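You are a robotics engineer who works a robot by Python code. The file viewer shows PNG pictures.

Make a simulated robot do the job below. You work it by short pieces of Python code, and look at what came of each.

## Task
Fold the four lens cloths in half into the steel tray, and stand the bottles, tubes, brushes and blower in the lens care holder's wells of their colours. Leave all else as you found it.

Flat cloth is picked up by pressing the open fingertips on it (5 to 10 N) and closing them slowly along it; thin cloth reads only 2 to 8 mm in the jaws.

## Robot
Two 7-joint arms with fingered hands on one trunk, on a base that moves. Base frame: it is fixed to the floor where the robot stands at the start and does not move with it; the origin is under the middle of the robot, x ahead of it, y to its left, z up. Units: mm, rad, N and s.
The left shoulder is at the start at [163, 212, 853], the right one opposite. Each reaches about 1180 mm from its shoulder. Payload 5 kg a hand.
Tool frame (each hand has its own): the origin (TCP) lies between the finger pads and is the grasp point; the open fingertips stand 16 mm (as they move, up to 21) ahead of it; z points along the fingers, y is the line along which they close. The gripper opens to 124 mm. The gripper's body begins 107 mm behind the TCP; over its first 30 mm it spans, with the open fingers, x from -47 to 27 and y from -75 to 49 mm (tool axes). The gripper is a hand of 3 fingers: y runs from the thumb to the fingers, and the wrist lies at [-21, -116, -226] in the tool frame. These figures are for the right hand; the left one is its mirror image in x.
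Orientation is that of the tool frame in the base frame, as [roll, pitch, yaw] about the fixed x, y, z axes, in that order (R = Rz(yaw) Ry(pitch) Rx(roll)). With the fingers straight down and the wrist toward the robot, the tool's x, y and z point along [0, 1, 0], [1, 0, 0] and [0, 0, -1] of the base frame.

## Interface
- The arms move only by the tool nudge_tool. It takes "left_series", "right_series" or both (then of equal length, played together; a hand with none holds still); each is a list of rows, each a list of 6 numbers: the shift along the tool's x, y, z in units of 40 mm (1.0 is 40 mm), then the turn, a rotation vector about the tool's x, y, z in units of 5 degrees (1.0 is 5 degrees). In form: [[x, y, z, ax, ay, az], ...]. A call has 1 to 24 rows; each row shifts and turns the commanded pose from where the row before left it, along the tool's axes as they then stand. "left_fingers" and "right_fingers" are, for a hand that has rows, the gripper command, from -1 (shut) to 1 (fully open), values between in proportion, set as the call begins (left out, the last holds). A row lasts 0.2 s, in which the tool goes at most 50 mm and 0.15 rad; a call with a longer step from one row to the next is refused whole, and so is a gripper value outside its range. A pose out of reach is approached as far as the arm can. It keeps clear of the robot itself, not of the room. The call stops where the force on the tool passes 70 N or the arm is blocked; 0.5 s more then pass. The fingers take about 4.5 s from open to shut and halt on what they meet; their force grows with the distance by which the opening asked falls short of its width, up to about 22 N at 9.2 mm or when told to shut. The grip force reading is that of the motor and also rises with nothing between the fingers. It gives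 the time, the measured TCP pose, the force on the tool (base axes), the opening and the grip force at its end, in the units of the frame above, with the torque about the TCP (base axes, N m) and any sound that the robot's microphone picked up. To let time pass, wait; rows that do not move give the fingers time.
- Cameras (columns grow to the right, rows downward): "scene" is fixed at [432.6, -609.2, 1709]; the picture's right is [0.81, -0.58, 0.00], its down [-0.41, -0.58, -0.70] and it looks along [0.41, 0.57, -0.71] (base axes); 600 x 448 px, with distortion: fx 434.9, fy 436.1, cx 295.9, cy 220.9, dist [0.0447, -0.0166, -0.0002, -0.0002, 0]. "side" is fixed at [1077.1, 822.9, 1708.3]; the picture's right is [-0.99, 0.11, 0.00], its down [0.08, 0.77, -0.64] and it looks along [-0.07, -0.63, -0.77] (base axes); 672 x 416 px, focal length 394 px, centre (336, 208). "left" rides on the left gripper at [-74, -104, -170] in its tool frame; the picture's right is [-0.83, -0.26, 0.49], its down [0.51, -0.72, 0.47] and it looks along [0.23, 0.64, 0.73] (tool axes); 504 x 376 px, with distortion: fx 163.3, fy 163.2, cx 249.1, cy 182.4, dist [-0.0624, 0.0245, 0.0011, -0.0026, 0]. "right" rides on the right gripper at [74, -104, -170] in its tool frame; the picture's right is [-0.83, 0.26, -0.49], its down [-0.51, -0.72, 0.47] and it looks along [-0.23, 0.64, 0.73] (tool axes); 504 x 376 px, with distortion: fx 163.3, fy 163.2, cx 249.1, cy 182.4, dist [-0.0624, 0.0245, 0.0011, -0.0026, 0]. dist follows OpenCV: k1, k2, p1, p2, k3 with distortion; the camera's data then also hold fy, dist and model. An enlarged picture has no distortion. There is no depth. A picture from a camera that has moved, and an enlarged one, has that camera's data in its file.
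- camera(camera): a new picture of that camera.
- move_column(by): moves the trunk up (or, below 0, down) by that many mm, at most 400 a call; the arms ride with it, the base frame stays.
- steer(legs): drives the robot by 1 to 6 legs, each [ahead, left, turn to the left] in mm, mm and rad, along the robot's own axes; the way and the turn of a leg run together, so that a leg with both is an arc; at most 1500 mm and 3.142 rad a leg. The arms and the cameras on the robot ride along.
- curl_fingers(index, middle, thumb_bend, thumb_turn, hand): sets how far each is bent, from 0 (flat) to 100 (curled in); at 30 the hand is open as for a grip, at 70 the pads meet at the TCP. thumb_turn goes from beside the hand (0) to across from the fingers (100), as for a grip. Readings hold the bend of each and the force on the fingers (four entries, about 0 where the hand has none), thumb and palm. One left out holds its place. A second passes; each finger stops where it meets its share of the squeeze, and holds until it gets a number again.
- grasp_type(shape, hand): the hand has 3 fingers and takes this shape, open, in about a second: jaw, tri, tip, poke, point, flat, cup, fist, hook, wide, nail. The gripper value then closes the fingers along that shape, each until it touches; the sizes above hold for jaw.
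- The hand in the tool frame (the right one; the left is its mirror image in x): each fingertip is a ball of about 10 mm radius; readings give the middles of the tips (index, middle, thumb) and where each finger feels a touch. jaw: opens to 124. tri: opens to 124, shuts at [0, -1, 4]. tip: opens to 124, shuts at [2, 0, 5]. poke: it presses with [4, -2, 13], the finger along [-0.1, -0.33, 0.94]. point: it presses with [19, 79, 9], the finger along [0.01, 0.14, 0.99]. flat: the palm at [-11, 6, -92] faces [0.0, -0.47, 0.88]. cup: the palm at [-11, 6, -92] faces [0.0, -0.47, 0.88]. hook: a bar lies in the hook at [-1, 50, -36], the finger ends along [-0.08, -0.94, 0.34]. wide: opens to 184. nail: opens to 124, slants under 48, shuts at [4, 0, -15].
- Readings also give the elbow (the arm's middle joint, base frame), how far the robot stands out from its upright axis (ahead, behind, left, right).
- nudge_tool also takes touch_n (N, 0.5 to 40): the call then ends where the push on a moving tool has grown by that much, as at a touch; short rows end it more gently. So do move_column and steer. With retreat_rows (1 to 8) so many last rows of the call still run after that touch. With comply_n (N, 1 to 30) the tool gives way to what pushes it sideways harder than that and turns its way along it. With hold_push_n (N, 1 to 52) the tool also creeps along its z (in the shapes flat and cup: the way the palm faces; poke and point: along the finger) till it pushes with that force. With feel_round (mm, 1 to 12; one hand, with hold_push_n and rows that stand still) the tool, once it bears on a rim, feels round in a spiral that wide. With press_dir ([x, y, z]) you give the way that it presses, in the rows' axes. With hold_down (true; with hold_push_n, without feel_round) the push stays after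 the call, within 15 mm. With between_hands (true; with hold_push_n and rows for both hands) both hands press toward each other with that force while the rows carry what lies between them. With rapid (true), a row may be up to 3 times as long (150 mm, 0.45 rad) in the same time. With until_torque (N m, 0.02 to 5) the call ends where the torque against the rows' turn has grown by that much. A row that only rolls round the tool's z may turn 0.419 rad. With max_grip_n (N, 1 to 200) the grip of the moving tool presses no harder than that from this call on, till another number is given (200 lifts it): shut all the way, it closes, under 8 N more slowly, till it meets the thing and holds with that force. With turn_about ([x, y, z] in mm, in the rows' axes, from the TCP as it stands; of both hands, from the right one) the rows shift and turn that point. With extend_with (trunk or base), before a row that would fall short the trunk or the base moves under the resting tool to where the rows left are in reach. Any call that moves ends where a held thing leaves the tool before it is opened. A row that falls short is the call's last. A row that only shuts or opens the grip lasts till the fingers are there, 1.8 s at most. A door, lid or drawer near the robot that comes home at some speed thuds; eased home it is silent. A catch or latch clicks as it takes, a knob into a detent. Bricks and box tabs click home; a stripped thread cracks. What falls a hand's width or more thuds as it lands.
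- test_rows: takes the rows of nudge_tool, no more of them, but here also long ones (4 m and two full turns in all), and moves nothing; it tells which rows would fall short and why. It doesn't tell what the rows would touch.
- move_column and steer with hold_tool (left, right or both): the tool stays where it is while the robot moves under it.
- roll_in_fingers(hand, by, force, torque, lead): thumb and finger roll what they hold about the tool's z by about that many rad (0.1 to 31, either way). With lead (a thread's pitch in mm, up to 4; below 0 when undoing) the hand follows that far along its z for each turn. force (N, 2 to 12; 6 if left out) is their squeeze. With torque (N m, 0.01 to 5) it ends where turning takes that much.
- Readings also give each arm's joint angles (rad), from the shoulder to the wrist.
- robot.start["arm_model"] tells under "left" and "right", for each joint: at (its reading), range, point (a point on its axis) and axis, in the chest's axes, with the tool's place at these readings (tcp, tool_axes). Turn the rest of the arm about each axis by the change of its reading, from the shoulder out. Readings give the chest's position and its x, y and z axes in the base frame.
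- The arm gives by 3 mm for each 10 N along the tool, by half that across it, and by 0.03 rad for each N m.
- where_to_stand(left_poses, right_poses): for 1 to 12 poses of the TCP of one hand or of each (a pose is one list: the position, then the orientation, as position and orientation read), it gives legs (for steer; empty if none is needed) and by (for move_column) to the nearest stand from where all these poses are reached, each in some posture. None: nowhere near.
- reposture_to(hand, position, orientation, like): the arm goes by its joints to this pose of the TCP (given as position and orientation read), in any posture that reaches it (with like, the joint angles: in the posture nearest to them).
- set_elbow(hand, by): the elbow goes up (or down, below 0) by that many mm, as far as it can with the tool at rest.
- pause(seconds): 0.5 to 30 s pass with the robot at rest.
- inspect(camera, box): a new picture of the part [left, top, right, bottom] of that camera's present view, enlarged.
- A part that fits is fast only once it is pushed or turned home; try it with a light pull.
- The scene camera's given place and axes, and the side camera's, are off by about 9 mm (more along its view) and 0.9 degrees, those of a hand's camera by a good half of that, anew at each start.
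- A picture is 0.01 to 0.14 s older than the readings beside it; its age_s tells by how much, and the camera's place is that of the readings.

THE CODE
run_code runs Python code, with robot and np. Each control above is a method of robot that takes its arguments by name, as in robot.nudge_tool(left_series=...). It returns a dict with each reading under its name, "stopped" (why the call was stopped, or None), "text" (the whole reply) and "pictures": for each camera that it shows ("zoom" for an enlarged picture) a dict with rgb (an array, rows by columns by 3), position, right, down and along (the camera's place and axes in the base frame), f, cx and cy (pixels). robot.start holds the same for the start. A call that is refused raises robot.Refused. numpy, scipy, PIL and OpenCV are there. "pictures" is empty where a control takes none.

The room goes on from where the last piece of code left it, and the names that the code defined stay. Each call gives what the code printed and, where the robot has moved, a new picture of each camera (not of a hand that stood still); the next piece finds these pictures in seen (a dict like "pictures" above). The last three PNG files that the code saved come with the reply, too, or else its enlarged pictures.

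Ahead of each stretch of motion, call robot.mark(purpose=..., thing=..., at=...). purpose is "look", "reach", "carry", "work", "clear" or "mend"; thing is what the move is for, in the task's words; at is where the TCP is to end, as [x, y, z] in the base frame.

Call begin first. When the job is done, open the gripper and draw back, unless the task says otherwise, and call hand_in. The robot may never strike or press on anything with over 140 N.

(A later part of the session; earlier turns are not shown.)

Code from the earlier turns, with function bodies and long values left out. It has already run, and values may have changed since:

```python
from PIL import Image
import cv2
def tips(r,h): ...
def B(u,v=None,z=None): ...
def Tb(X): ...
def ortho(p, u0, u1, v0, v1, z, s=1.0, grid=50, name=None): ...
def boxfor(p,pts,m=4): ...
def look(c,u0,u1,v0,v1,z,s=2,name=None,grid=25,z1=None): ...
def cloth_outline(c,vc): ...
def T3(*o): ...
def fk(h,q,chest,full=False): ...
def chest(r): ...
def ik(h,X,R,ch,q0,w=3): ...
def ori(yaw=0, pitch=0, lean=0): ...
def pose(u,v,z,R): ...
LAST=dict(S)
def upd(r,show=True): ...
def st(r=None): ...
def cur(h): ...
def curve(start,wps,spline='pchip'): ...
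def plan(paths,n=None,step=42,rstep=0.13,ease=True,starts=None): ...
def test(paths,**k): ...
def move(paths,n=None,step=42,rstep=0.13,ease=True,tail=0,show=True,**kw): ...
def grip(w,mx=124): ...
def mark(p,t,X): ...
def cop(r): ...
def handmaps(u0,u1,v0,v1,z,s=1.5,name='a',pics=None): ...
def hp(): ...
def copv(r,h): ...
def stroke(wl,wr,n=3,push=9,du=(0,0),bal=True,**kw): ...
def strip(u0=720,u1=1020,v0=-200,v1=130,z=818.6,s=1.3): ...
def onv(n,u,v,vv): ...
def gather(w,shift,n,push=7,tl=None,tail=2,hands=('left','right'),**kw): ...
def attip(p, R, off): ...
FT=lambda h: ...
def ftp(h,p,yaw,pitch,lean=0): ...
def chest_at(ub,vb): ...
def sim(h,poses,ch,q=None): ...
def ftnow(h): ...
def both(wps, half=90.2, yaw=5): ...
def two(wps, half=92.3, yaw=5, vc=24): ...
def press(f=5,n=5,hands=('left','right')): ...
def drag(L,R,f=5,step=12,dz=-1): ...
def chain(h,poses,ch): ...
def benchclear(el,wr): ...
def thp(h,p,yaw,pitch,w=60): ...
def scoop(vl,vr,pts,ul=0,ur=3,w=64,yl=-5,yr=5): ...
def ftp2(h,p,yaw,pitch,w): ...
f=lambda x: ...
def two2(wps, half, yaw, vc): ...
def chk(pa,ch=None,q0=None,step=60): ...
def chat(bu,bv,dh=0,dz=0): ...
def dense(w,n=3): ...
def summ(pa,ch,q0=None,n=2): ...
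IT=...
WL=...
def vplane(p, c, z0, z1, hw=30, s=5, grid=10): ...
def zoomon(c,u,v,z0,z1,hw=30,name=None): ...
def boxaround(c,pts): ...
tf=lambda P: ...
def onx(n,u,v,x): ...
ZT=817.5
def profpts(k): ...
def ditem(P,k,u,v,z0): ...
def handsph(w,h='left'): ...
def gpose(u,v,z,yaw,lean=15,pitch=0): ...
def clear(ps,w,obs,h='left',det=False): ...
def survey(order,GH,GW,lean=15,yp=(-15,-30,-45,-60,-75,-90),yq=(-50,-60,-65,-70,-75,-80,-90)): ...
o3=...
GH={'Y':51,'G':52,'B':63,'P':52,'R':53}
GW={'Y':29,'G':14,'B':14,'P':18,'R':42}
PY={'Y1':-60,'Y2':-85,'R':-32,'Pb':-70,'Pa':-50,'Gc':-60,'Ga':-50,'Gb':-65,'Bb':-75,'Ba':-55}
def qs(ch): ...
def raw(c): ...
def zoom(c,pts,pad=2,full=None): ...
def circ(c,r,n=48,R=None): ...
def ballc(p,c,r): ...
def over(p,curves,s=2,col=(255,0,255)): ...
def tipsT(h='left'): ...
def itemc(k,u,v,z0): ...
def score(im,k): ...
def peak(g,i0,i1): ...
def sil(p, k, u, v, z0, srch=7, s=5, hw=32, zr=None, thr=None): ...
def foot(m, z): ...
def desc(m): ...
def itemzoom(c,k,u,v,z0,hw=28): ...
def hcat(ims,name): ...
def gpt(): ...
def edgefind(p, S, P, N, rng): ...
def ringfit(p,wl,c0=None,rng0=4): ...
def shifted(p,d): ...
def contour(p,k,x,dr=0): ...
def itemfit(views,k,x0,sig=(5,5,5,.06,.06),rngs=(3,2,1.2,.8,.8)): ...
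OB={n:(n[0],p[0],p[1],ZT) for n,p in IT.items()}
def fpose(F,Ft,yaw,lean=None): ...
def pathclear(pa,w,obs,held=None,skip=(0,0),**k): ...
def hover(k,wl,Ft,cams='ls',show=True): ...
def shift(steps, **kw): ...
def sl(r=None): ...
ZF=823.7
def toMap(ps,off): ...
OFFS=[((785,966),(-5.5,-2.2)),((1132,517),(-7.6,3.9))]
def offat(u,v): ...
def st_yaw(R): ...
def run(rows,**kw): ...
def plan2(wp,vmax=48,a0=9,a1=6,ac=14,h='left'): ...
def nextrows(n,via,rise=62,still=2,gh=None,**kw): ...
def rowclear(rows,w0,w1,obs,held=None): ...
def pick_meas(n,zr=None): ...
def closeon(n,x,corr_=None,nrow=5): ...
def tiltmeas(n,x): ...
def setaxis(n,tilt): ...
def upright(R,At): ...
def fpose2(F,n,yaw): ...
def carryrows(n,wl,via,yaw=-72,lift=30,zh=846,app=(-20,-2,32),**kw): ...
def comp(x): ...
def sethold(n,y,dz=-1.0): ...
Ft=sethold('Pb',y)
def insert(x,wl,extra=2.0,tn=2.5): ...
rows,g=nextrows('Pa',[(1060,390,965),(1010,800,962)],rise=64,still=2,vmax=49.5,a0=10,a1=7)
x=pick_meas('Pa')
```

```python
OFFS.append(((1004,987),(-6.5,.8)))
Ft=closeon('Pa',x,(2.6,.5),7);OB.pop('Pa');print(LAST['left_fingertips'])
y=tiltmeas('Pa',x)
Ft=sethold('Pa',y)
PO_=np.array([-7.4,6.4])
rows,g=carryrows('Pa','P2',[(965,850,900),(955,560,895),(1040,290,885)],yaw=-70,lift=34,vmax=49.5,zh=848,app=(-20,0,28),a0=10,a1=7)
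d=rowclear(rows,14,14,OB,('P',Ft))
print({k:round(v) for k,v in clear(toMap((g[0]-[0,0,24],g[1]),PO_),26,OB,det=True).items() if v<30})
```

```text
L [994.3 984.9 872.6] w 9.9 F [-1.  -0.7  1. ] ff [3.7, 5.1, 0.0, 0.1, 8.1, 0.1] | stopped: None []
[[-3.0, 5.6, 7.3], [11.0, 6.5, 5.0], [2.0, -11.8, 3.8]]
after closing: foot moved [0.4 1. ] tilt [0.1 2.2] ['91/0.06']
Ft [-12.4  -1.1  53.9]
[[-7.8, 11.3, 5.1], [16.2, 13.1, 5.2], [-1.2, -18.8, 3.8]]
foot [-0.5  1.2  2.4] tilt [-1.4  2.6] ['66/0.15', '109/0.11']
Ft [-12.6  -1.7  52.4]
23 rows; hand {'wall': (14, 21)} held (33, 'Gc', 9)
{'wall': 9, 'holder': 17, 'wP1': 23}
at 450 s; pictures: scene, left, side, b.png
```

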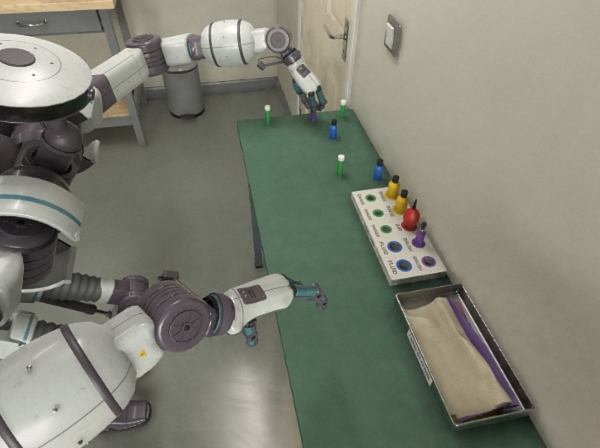

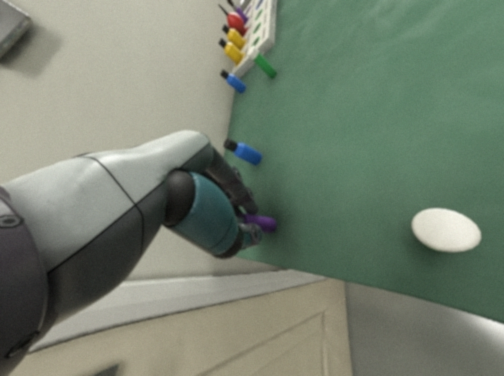

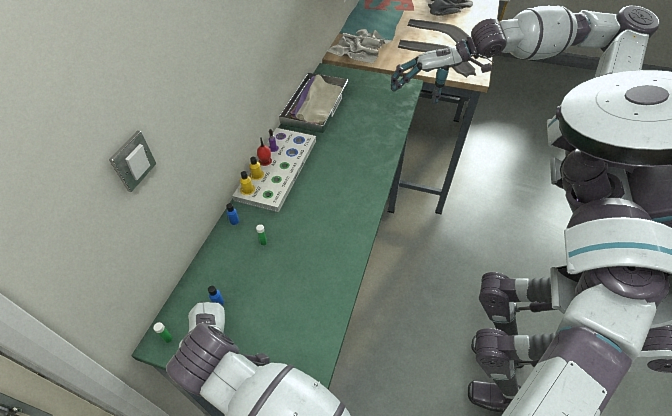

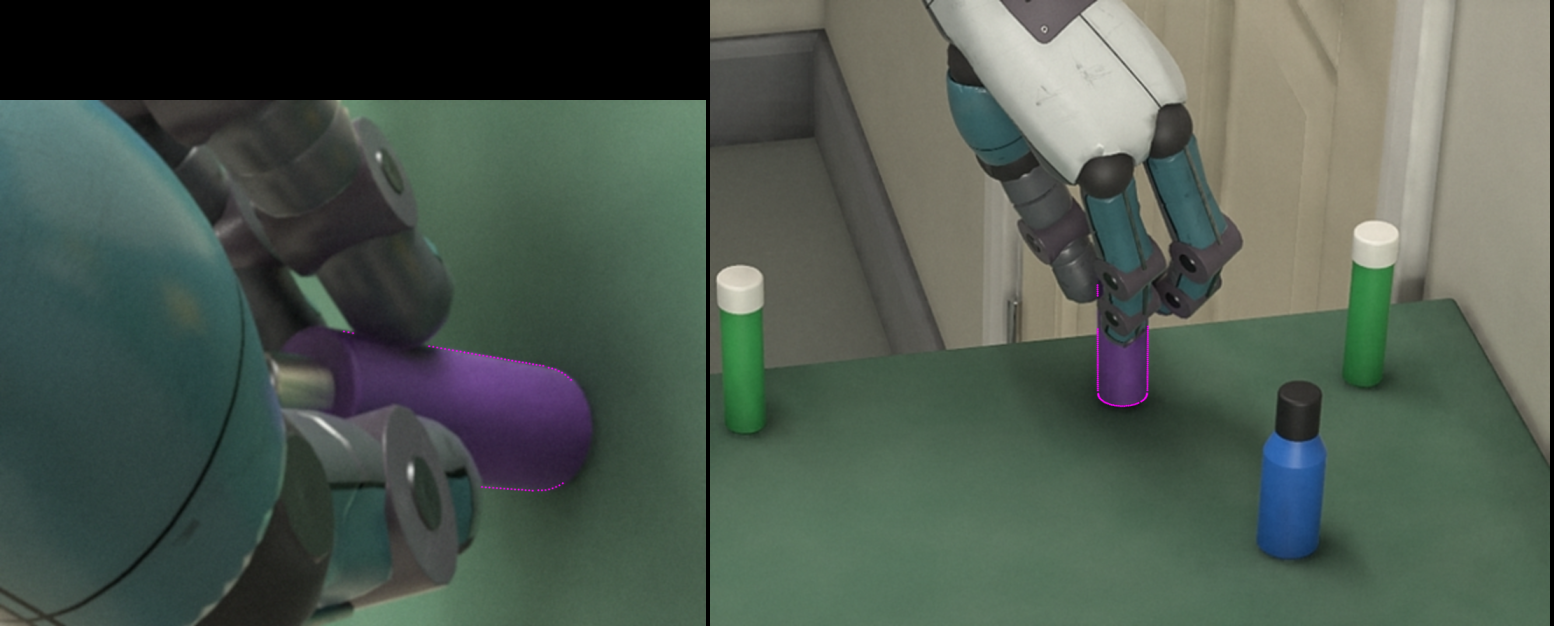

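```python
print(robot.test_rows(left_series=rows)['text'].split('\n')[0])
mark('carry','second purple brush',g[0]-[0,0,24])
r=run(rows)
TOFF=np.array([-6.4,6.8]);x,F,dl=hover('P','P2',Ft)
```

```text
every row is in reach
L [1119.5  258.3  899.6] w 8.0 F [-1.2 -0.7  0.1] ff [3.1, 6.6, 0.1, 0.0, 8.5, 0.0] | stopped: None []
l ring [-6.2  6.9] r 18.01 n 69 sd 0.06
s ring [0.4 0.4] r 18.05 n 69 sd 0.07
foot-well [-1.4 -0.8] z 845.2 tilt deg [-2.2 -0.6] dr [ 0.1 -0. ] ['65/0.09', '78/0.09'] | predicted [-4.  -1.1] 846.1
at 455 s; pictures: scene, left, side, a.png
```

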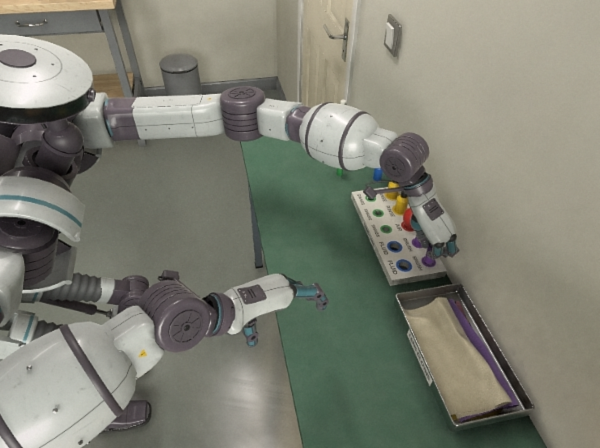

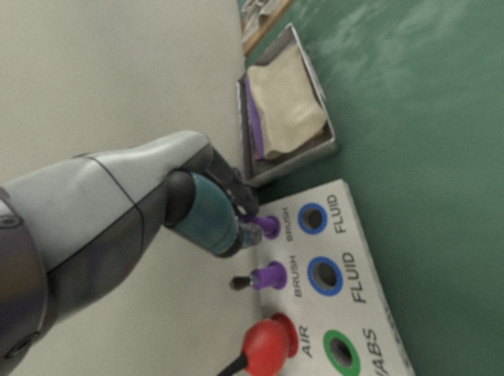

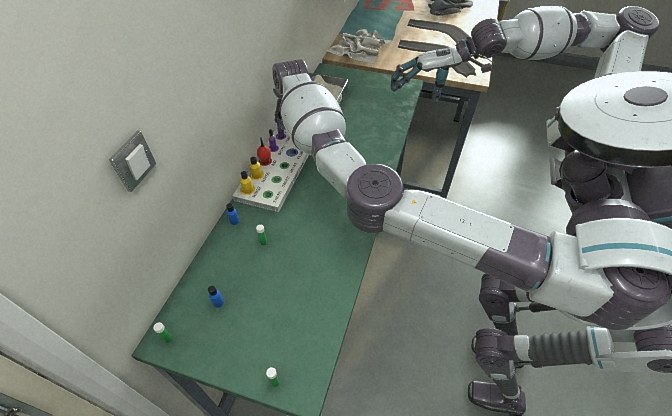

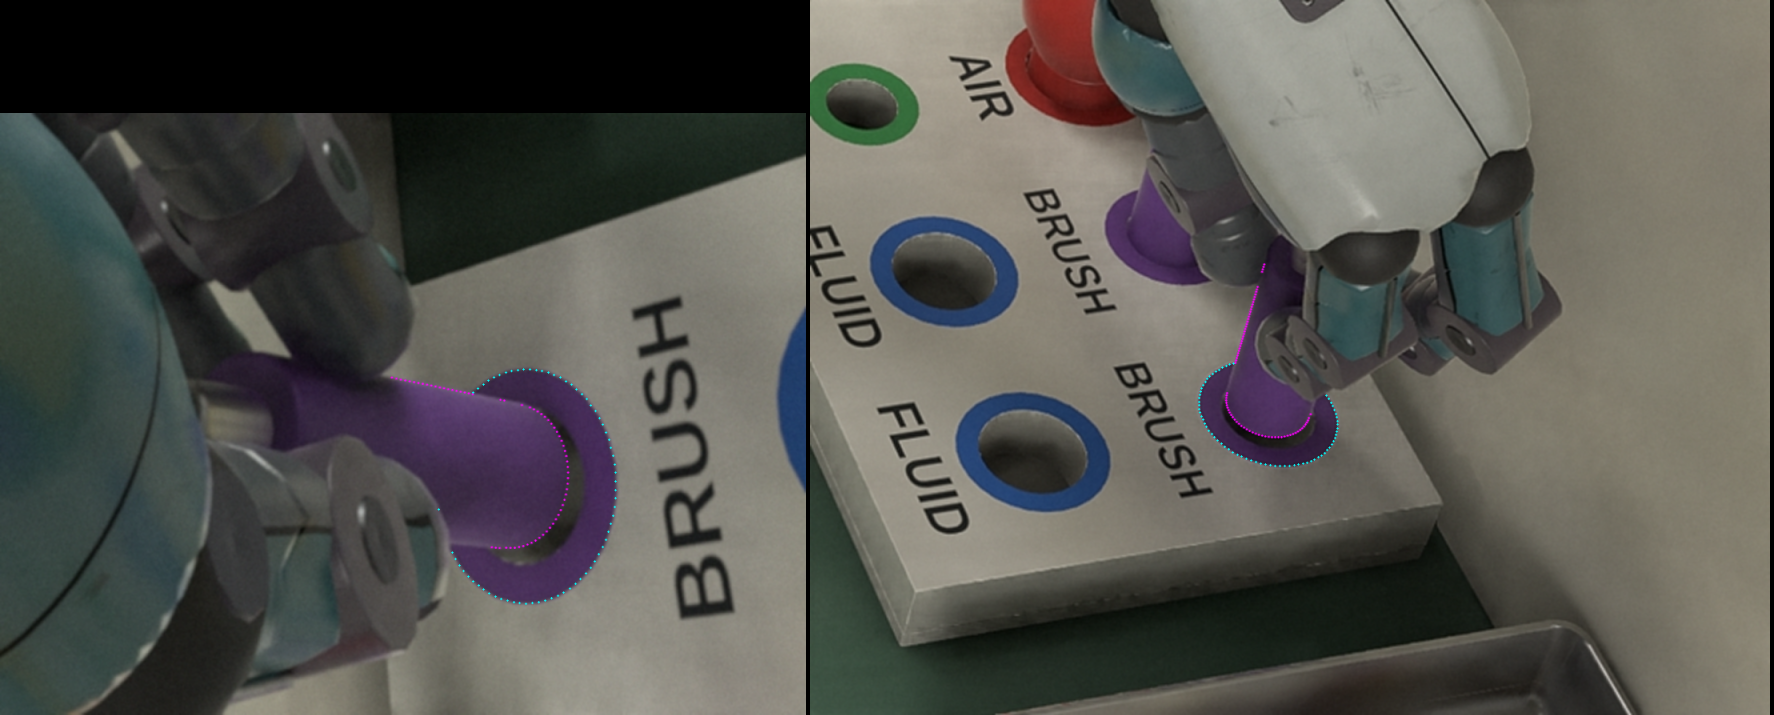

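```python
rr_=robot.camera(camera='left');print([k for k in rr_ if k!='pictures'])
print('aim',np.round(g[0],1),'told',np.round(cur('left')[0],1),LAST['left_joint angles'])
pc=rr_['pictures']['left'];X,R=cur('left');print('cam now',np.round(Tb(pc['position']),1),'from LAST',np.round(X+Tb(R@np.array([-74,-104,-170])),1))
x,F,dl=hover('P','P2',Ft)
```

```text
['stopped', 'text', 'taken']
aim [1122.   259.   900.5] told [1119.5  258.3  899.6] [2.244, -0.061, -1.443, 0.824, 1.452, -1.023, -0.454]
cam now [ 969.5  305.5 1043.1] from LAST [ 970.7  306.4 1043.6]
l ring [-6.2  6.9] r 17.99 n 68 sd 0.06
s ring [0.4 0.4] r 18.05 n 69 sd 0.07
foot-well [-1.3 -0.8] z 845.2 tilt deg [-2.4 -0.8] dr [ 0.1 -0. ] ['66/0.10', '74/0.09'] | predicted [-3.9 -1.1] 846.1
at 455 s; pictures: a.png
```

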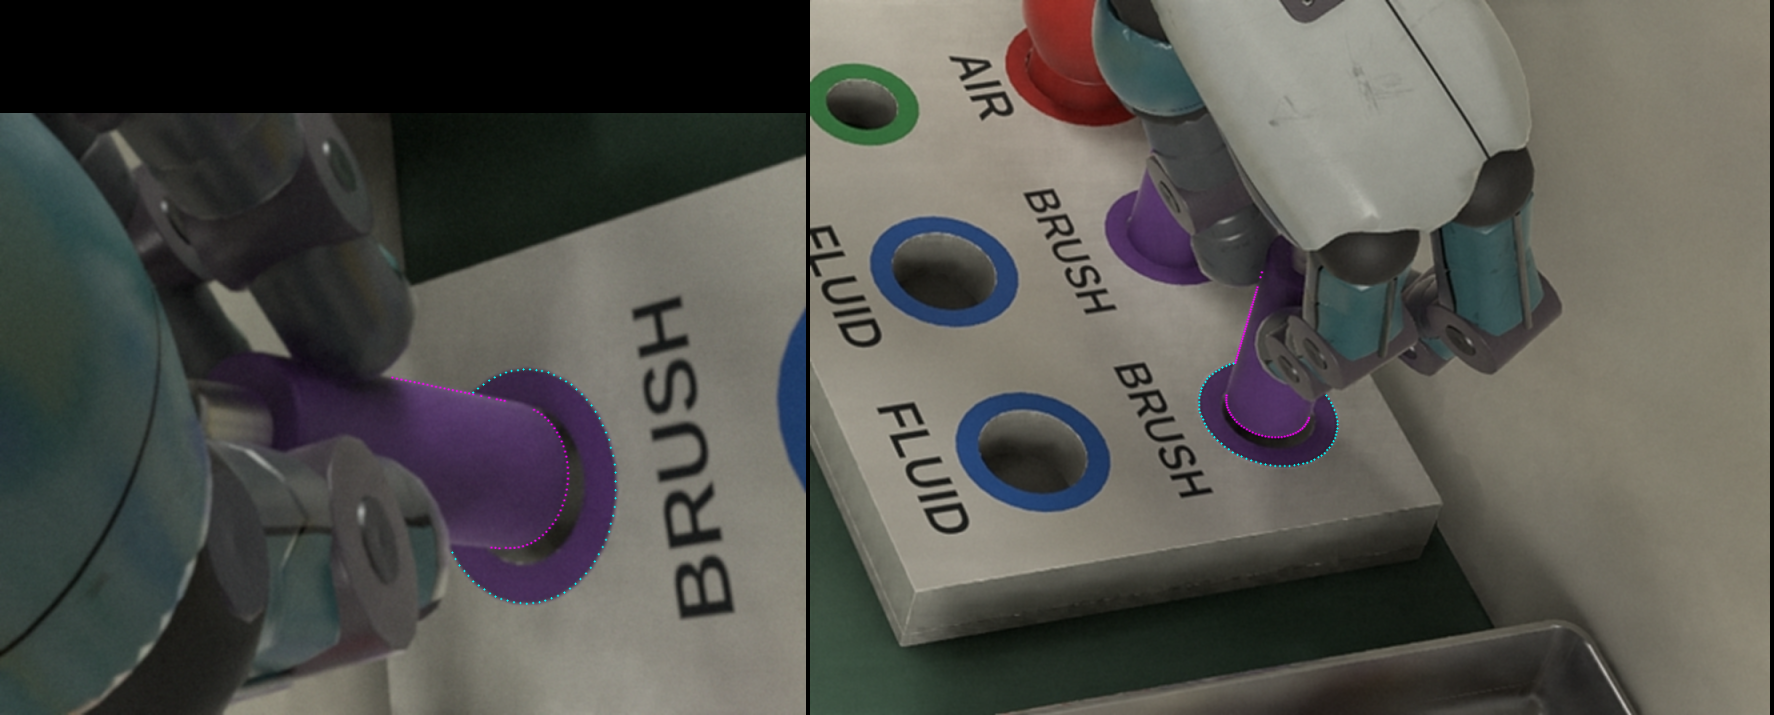

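```python
zf=insert(x,'P2')
OB['wP2']=('P',*WL['P2'],ZF);OFFS.append(((1132,258),(-6.4,6.8)))
GP=np.array([2.8,-2.0,4.7])
rows,g=nextrows('Gc',[(1065,330,962),(1020,540,950)],rise=64,still=2)
print(np.round([np.linalg.norm(r[:3])*40 for r in rows]))
d=rowclear(rows,9,44,OB)
```

```text
L [1120.6  259.4  877.9] w 8.6 F [-1.3 -0.8  0.5] ff [5.4, 9.1, 0.1, 0.0, 10.5, 0.1] | stopped: stopped in row 8 (left hand): the force on the tool changed by as much as was asked; the commanded pose now lies on the row's line, as far along as the tool got []
moved [  1.1   1.2 -21.7] wanted [1.3 0.8] foot z 823.5
[ 0.  0.  9. 17. 25. 30. 42. 46. 46. 46. 46. 46. 44. 38. 33. 27. 22. 16. 11.  5.]
20 rows; hand {'wall': (9, 3), 'holder': (19, 1), 'wP2': (-4, 0), 'wP1': (24, 3), 'Gc': (13, 18)} held
at 458 s; pictures: scene, left, side, a.png
```

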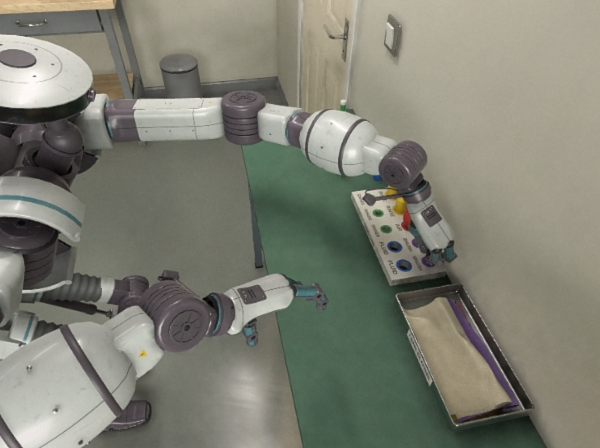

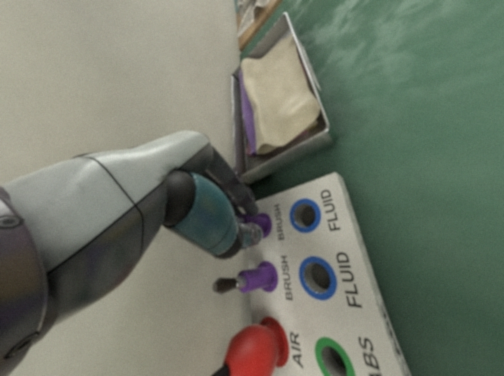

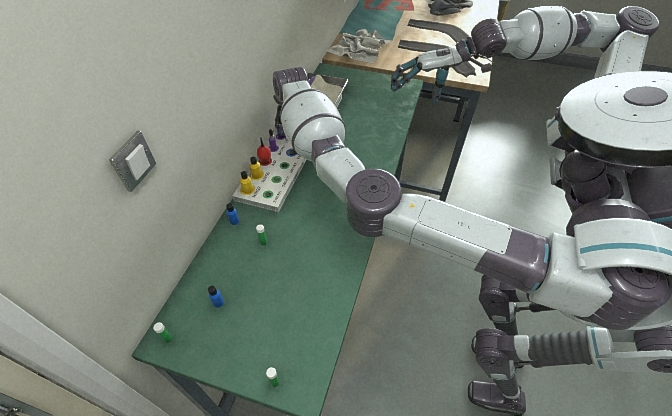

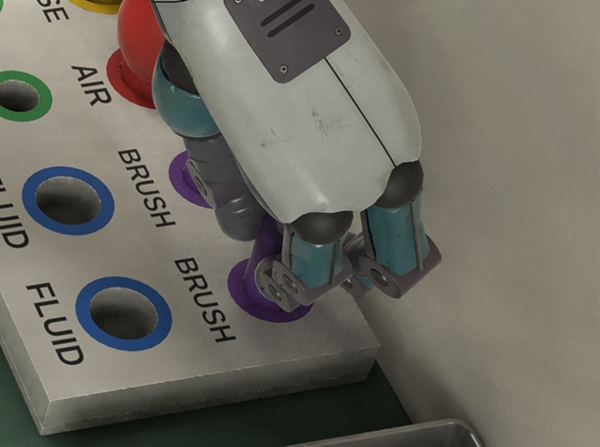

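```python
GH.update(G=51,B=36.5);GW.update(G=6,B=15)
obs=dict(OB)
for n,wl in o3[5:]:
    k=n[0];obs.pop(n)
    for lean in(8,14):
        print(n,lean,'pick ',' '.join('%d:%d%s'%((y,)+clear(gpose(*IT[n][:2],ZT+GH[k],y,lean),GW[k]+36,obs)) for y in(-45,-60,-70,-80)),
          '| place',' '.join('%d:%d%s'%((y,)+clear(gpose(*WL[wl],ZF+GH[k],y,lean),GW[k]+22,obs)) for y in(-55,-62,-70,-80)))
    obs['w'+wl]=(k,*WL[wl],ZF)
LEAN=8;PY['Gc']=-65
rows,g=nextrows('Gc',[(1065,330,962),(1020,540,950)],rise=64,still=2)
d=rowclear(rows,9,42,OB);print(robot.test_rows(left_series=rows)['text'].split('\n')[0])
```

```text
Gc 8 pick  -45:39table -60:39table -70:39table -80:39table | place -55:15wY1 -62:19wY2 -70:22holder -80:22holder
Gc 14 pick  -45:38table -60:38table -70:38table -80:38table | place -55:17wY1 -62:20wY1 -70:21holder -80:21holder
Ga 8 pick  -45:39table -60:39table -70:39table -80:39table | place -55:15wR -62:16wR -70:17wG1 -80:12wG1
Ga 14 pick  -45:38table -60:38table -70:38table -80:38table | place -55:16wR -62:17wR -70:18wG1 -80:13wG1
Gb 8 pick  -45:2wall -60:14wall -70:23wall -80:32wall | place -55:11wR -62:14wR -70:17wG2 -80:12wG2
Gb 14 pick  -45:6wall -60:18wall -70:26wall -80:33wall | place -55:11wR -62:14wR -70:17wR -80:13wG2
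Bb 8 pick  -45:-13wall -60:-1wall -70:9wall -80:17wall | place -55:8holder -62:8holder -70:8holder -80:5wG3
Bb 14 pick  -45:-9wall -60:3wall -70:11wall -80:19holder | place -55:6holder -62:6holder -70:6holder -80:6holder
Ba 8 pick  -45:25table -60:25table -70:25table -80:25table | place -55:8holder -62:8holder -70:8holder -80:5wB1
Ba 14 pick  -45:24table -60:24table -70:24table -80:24table | place -55:6holder -62:6holder -70:6holder -80:6holder
20 rows; hand {'wall': (9, 3), 'holder': (19, 1), 'wP2': (-4, 0), 'wP1': (24, 3), 'Gc': (11, 18)} held 
every row is in reach
at 458 s; pictures: scene, side
```

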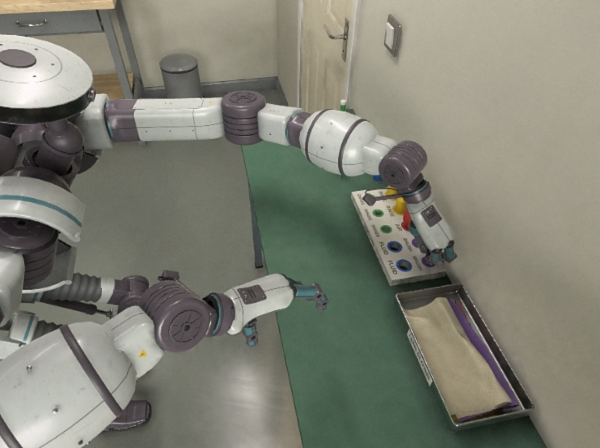

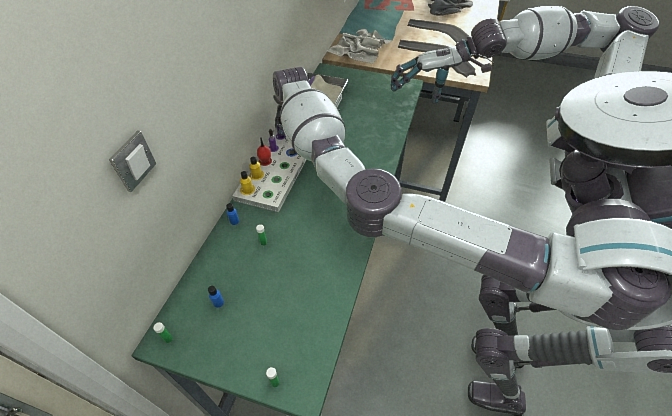

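```python
mark('reach','green tube',g[0])
r=run(rows,left_fingers=grip(42))
x=pick_meas('Gc');comp(x);print(LAST['left_fingertips'])
```

```text
L [1007.5  668.1  871.3] w 42.8 F [-0.6  0.1 -0.3] ff [0.1, 0.1, 0.0, 0.0, 0.1, 0.0] | stopped: None []
Gc foot-map [-7.2  1.6] foot-grip [-2.1 -1.3] dr 0.16 ['141/0.06'] grip z 49.5
foot-grip in tool x,y: -2.5 0.3
[[-9.0, 29.7, 5.2], [15.3, 30.7, 5.3], [0.5, -31.5, 3.1]]
at 464 s; pictures: scene, left, side, a.png
```

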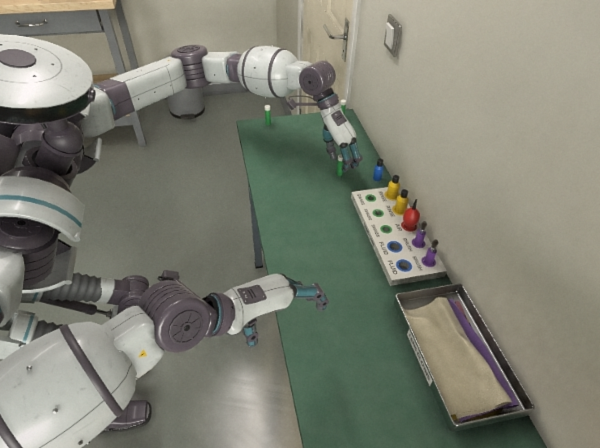

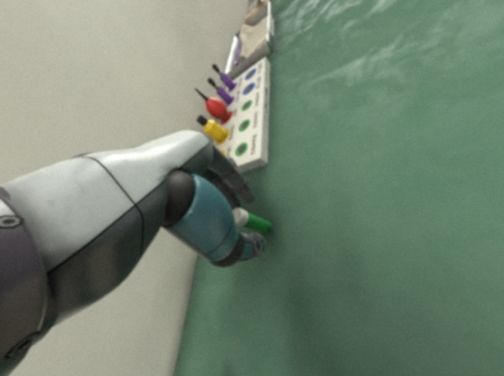

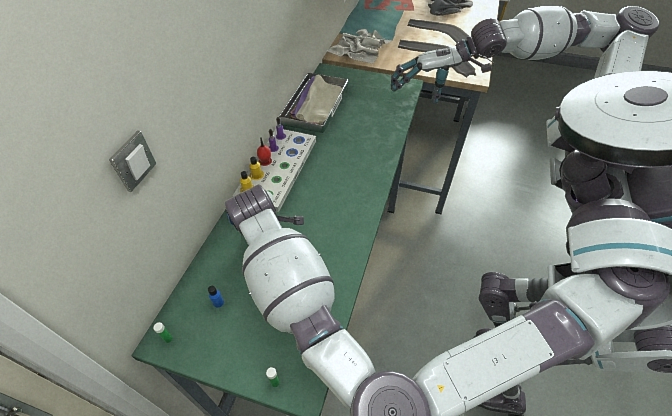

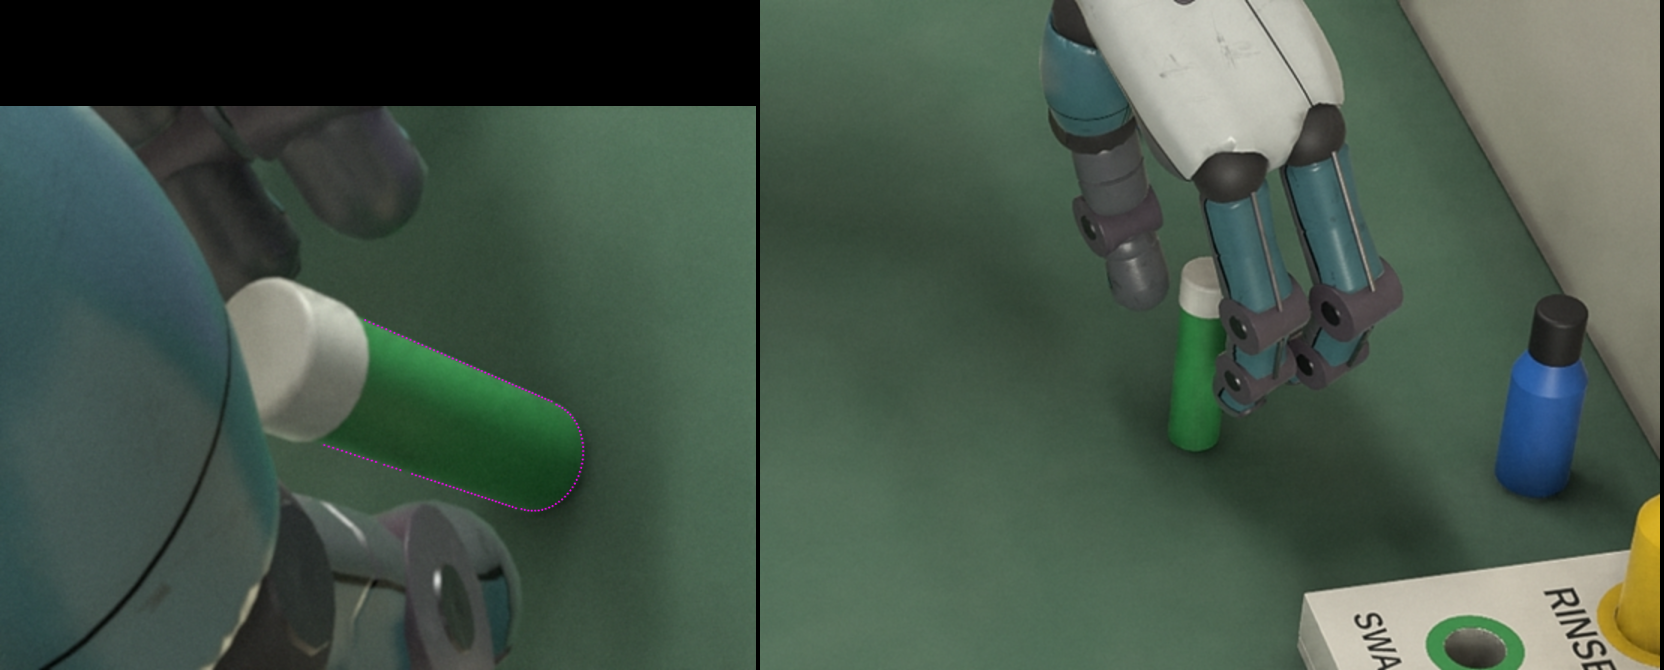

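```python
OFFS.append(((1015,668),(-7.2,1.6)))
def closeon(n,x,corr_=None,nrow=7,gn=9):
    k=n[0];c=np.zeros(3);c[:2]=x[:2]-gpt()[:2] if corr_ is None else corr_
    r=shift([c]+[[0,0,0]]*nrow,left_fingers=-1,max_grip_n=gn);sl(r);print(LAST.get('left_touch'),LAST['left_fingertips'])
def tiltmeas(n,x):
    k=n[0];o=x[:2]-np.array(IT[n][:2])
    views=[itemzoom('l',k,x[0],x[1],ZT),shifted(itemzoom('s',k,*IT[n][:2],ZT),np.r_[x[:2]-S0[n],0])]
    y,ims,info=itemfit(views,k,[x[0],x[1],ZT,0,0],sig=(2,2,1,.1,.1),rngs=(3,2,1.2,.8,.8))
    print('foot',np.round(y[:3]-[x[0],x[1],ZT],2),'tilt',np.round(np.degrees(y[3:5]),2),info)
    hcat([cv2.resize(i[0],None,fx=.7,fy=.7,interpolation=cv2.INTER_AREA) for i in ims],'b')
    return y
S0={}
for n in('Gc','Ga','Gb','Ba','Bb'):
    y,ims,info=itemfit([itemzoom('s',n[0],*IT[n][:2],ZT)],n[0],[*IT[n][:2],ZT,0,0],sig=(8,8,.01,.01,.01),rngs=(3,2,1.2,.8));S0[n]=y[:2];print(n,np.round(y[:2]-IT[n][:2],1),info)
closeon('Gc',x);OB.pop('Gc')
y=tiltmeas('Gc',x)
Ft=sethold('Gc',y,0)
PO_=np.array([-7.5,3.5])
rows,g=carryrows('Gc','G1',[(1025,610,872)],yaw=-68,lift=30,vmax=40,zh=848,app=(-10,22,24))
d=rowclear(rows,8,8,OB,('G',Ft))
```

```text
Gc [-0.1  0.4] ['105/0.07']
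Ga [-0.8  4.5] ['145/0.10']
Gb [-1.   0.4] ['36/0.08']
Ba [1.  0.5] ['33/0.17']
Bb [-0.2  0.5] ['121/0.06']
L [1006.   667.1  871.1] w 7.4 F [-0.7  0.  -0.1] ff [2.5, 4.3, 0.1, 0.0, 6.1, 0.0] | stopped: None []
[[-2.5, 3.5, 4.3], [10.9, 6.2, 4.8], [2.0, -8.7, 4.4]] [[-8.4, 8.8, 4.5], [15.8, 12.2, 6.2], [-1.3, -17.1, 2.7]]
foot [-0.5  0.5  0.2] tilt [ 1.5 -0.4] ['80/0.06', '98/0.09']
Ft [-4.8 -2.7 53.3]
10 rows; hand {} held (42, 'wY1', 9)
at 466 s; pictures: scene, left, side, b.png
```

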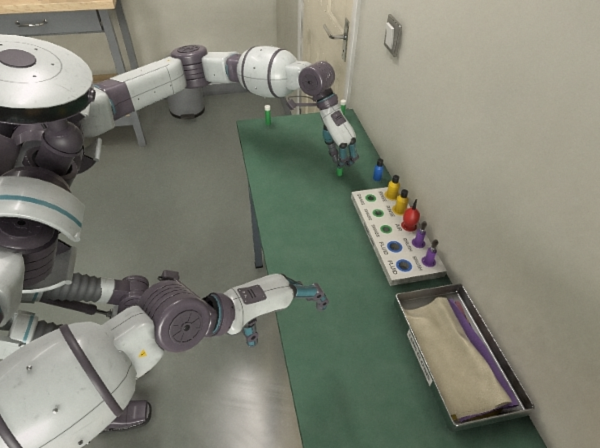

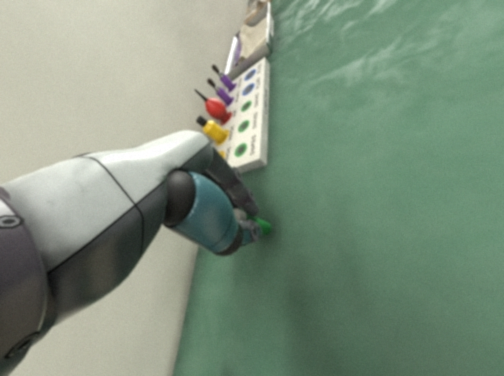

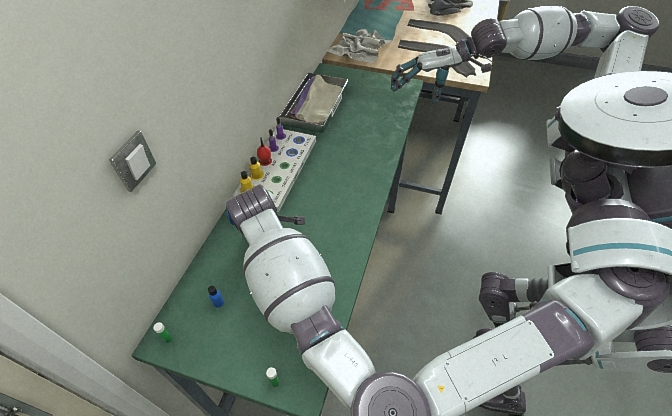

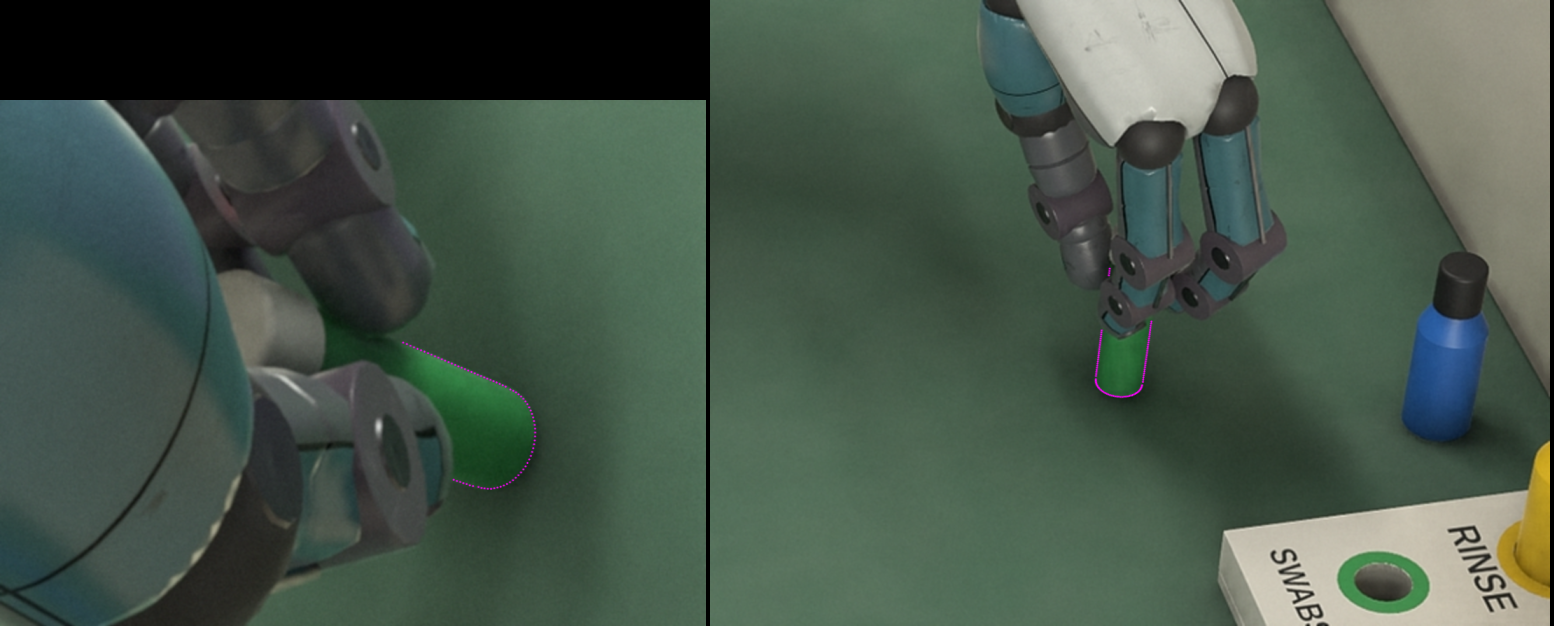

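```python
mark('carry','green tube',g[0]-[0,0,24])
r=run(rows)
TOFF=np.array([-7.5,3.5]);x,F,dl=hover('G','G1',Ft)
```

```text
L [1055.4  517.6  900.3] w 5.3 F [-0.9  0.3 -0.3] ff [4.1, 8.3, 0.1, 0.1, 9.2, 0.1] | stopped: None []
l ring [-7.5  3.9] r 15.96 n 69 sd 0.07
s ring [-0.1  0.4] r 16.06 n 73 sd 0.09
foot-well [-0.2  0.2] z 847.1 tilt deg [ 0.3 -0.1] dr [ 0.1 -0.2] ['66/0.07', '78/0.09'] | predicted [ 0.  -0.5] 846.9
at 468 s; pictures: scene, left, side, a.png
```

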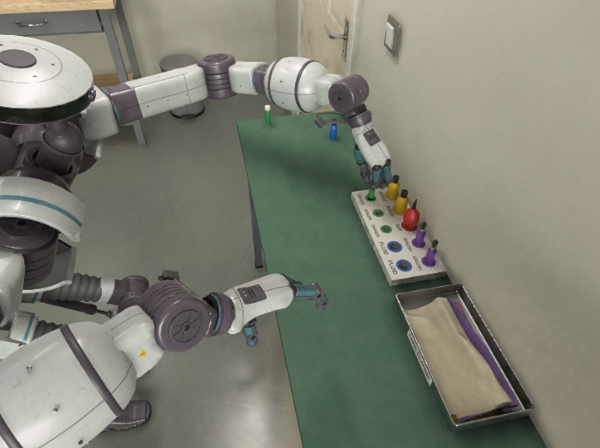

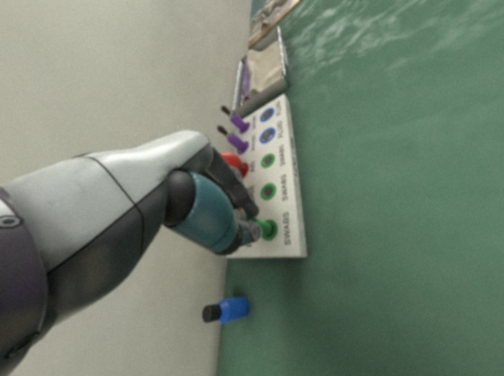

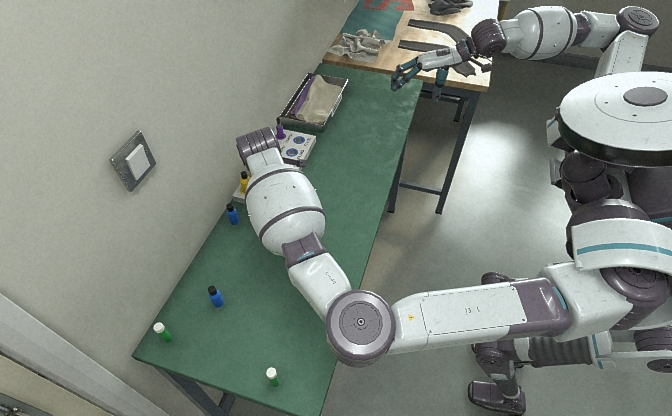

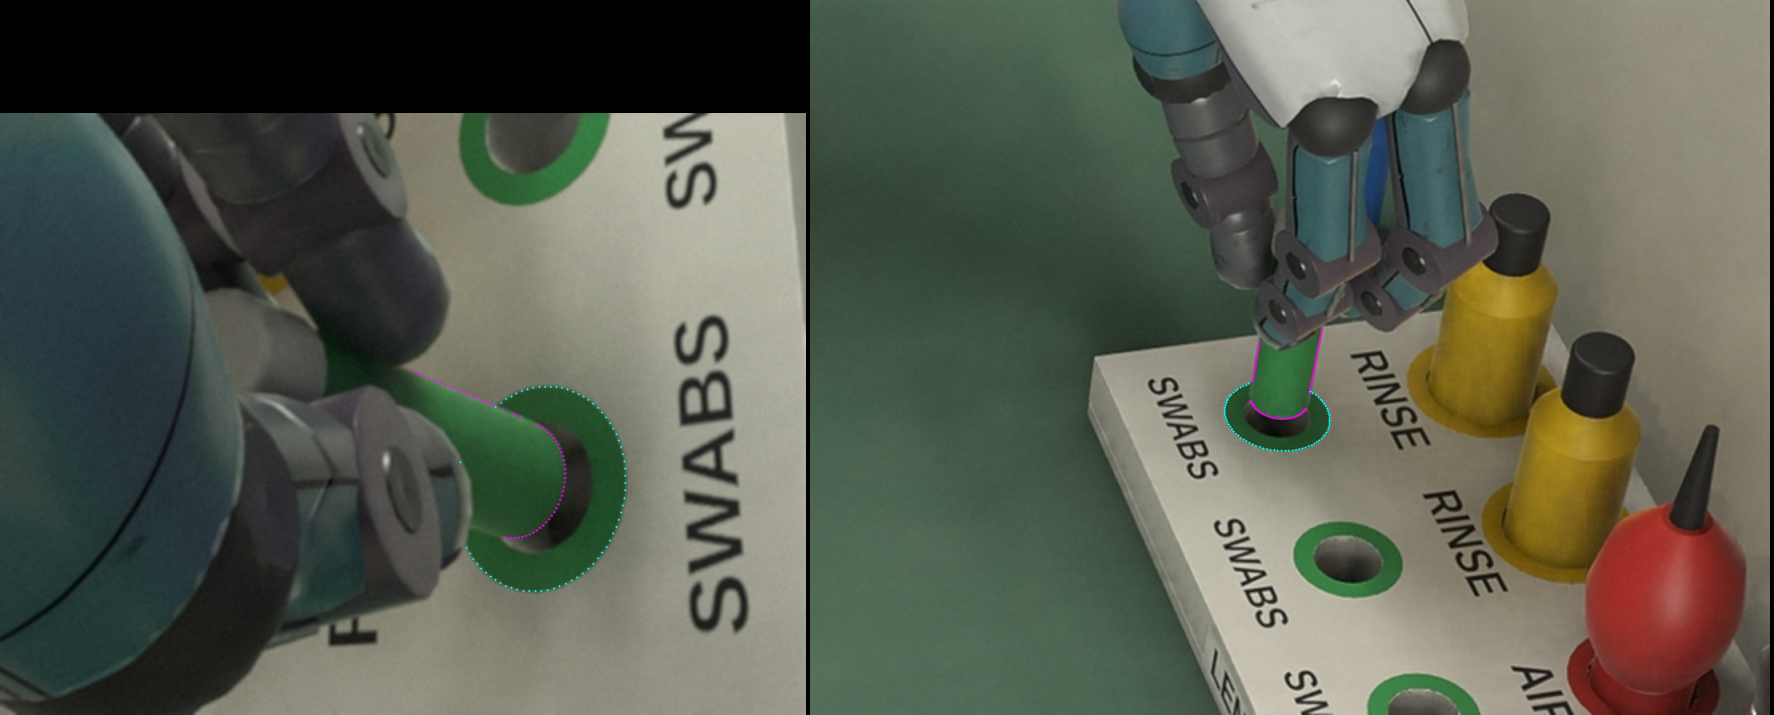

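```python
zf=insert(x,'G1')
OB['wG1']=('G',*WL['G1'],ZF);OFFS.append(((1066,517),(-7.5,3.9)))
PY['Ga']=-58
if zf<826:
    rows,g=nextrows('Ga',[(1010,610,942),(890,880,935)],rise=46,still=2)
    d=rowclear(rows,6,42,OB);t=robot.test_rows(left_series=rows)['text'].split('\n')[0];print(t)
    if t.startswith('every') and all(c>=8 for n,(c,i) in d.items() if i>1):
        mark('reach','second green tube',g[0])
        r=run(rows,left_fingers=grip(42))
        x=pick_meas('Ga');comp(x)
```

```text
L [1056.4  517.3  877.2] w 5.5 F [-0.6  0.2  0.1] ff [3.8, 9.0, 0.0, 0.0, 9.5, 0.1] | stopped: stopped in row 8 (left hand): the force on the tool changed by as much as was asked; the commanded pose now lies on the row's line, as far along as the tool got []
moved [  0.9  -0.3 -23.1] wanted [ 0.2 -0.2] foot z 824.0
21 rows; hand {'holder': (21, 1), 'wY1': (22, 2), 'wG1': (-4, 0), 'wY2': (24, 1), 'Ga': (11, 18)} held 
every row is in reach
L [828.6 991.5 872. ] w 40.9 F [-0.5 -0.   0.2] ff [0.0, 0.0, 0.1, 0.1, 0.1, 0.1] | stopped: None []
Ga foot-map [-5.3 -0.4] foot-grip [2.4 1.1] dr 0.16 ['109/0.08'] grip z 50.2
foot-grip in tool x,y: 2.6 0.4
at 476 s; pictures: scene, left, side, a.png
```

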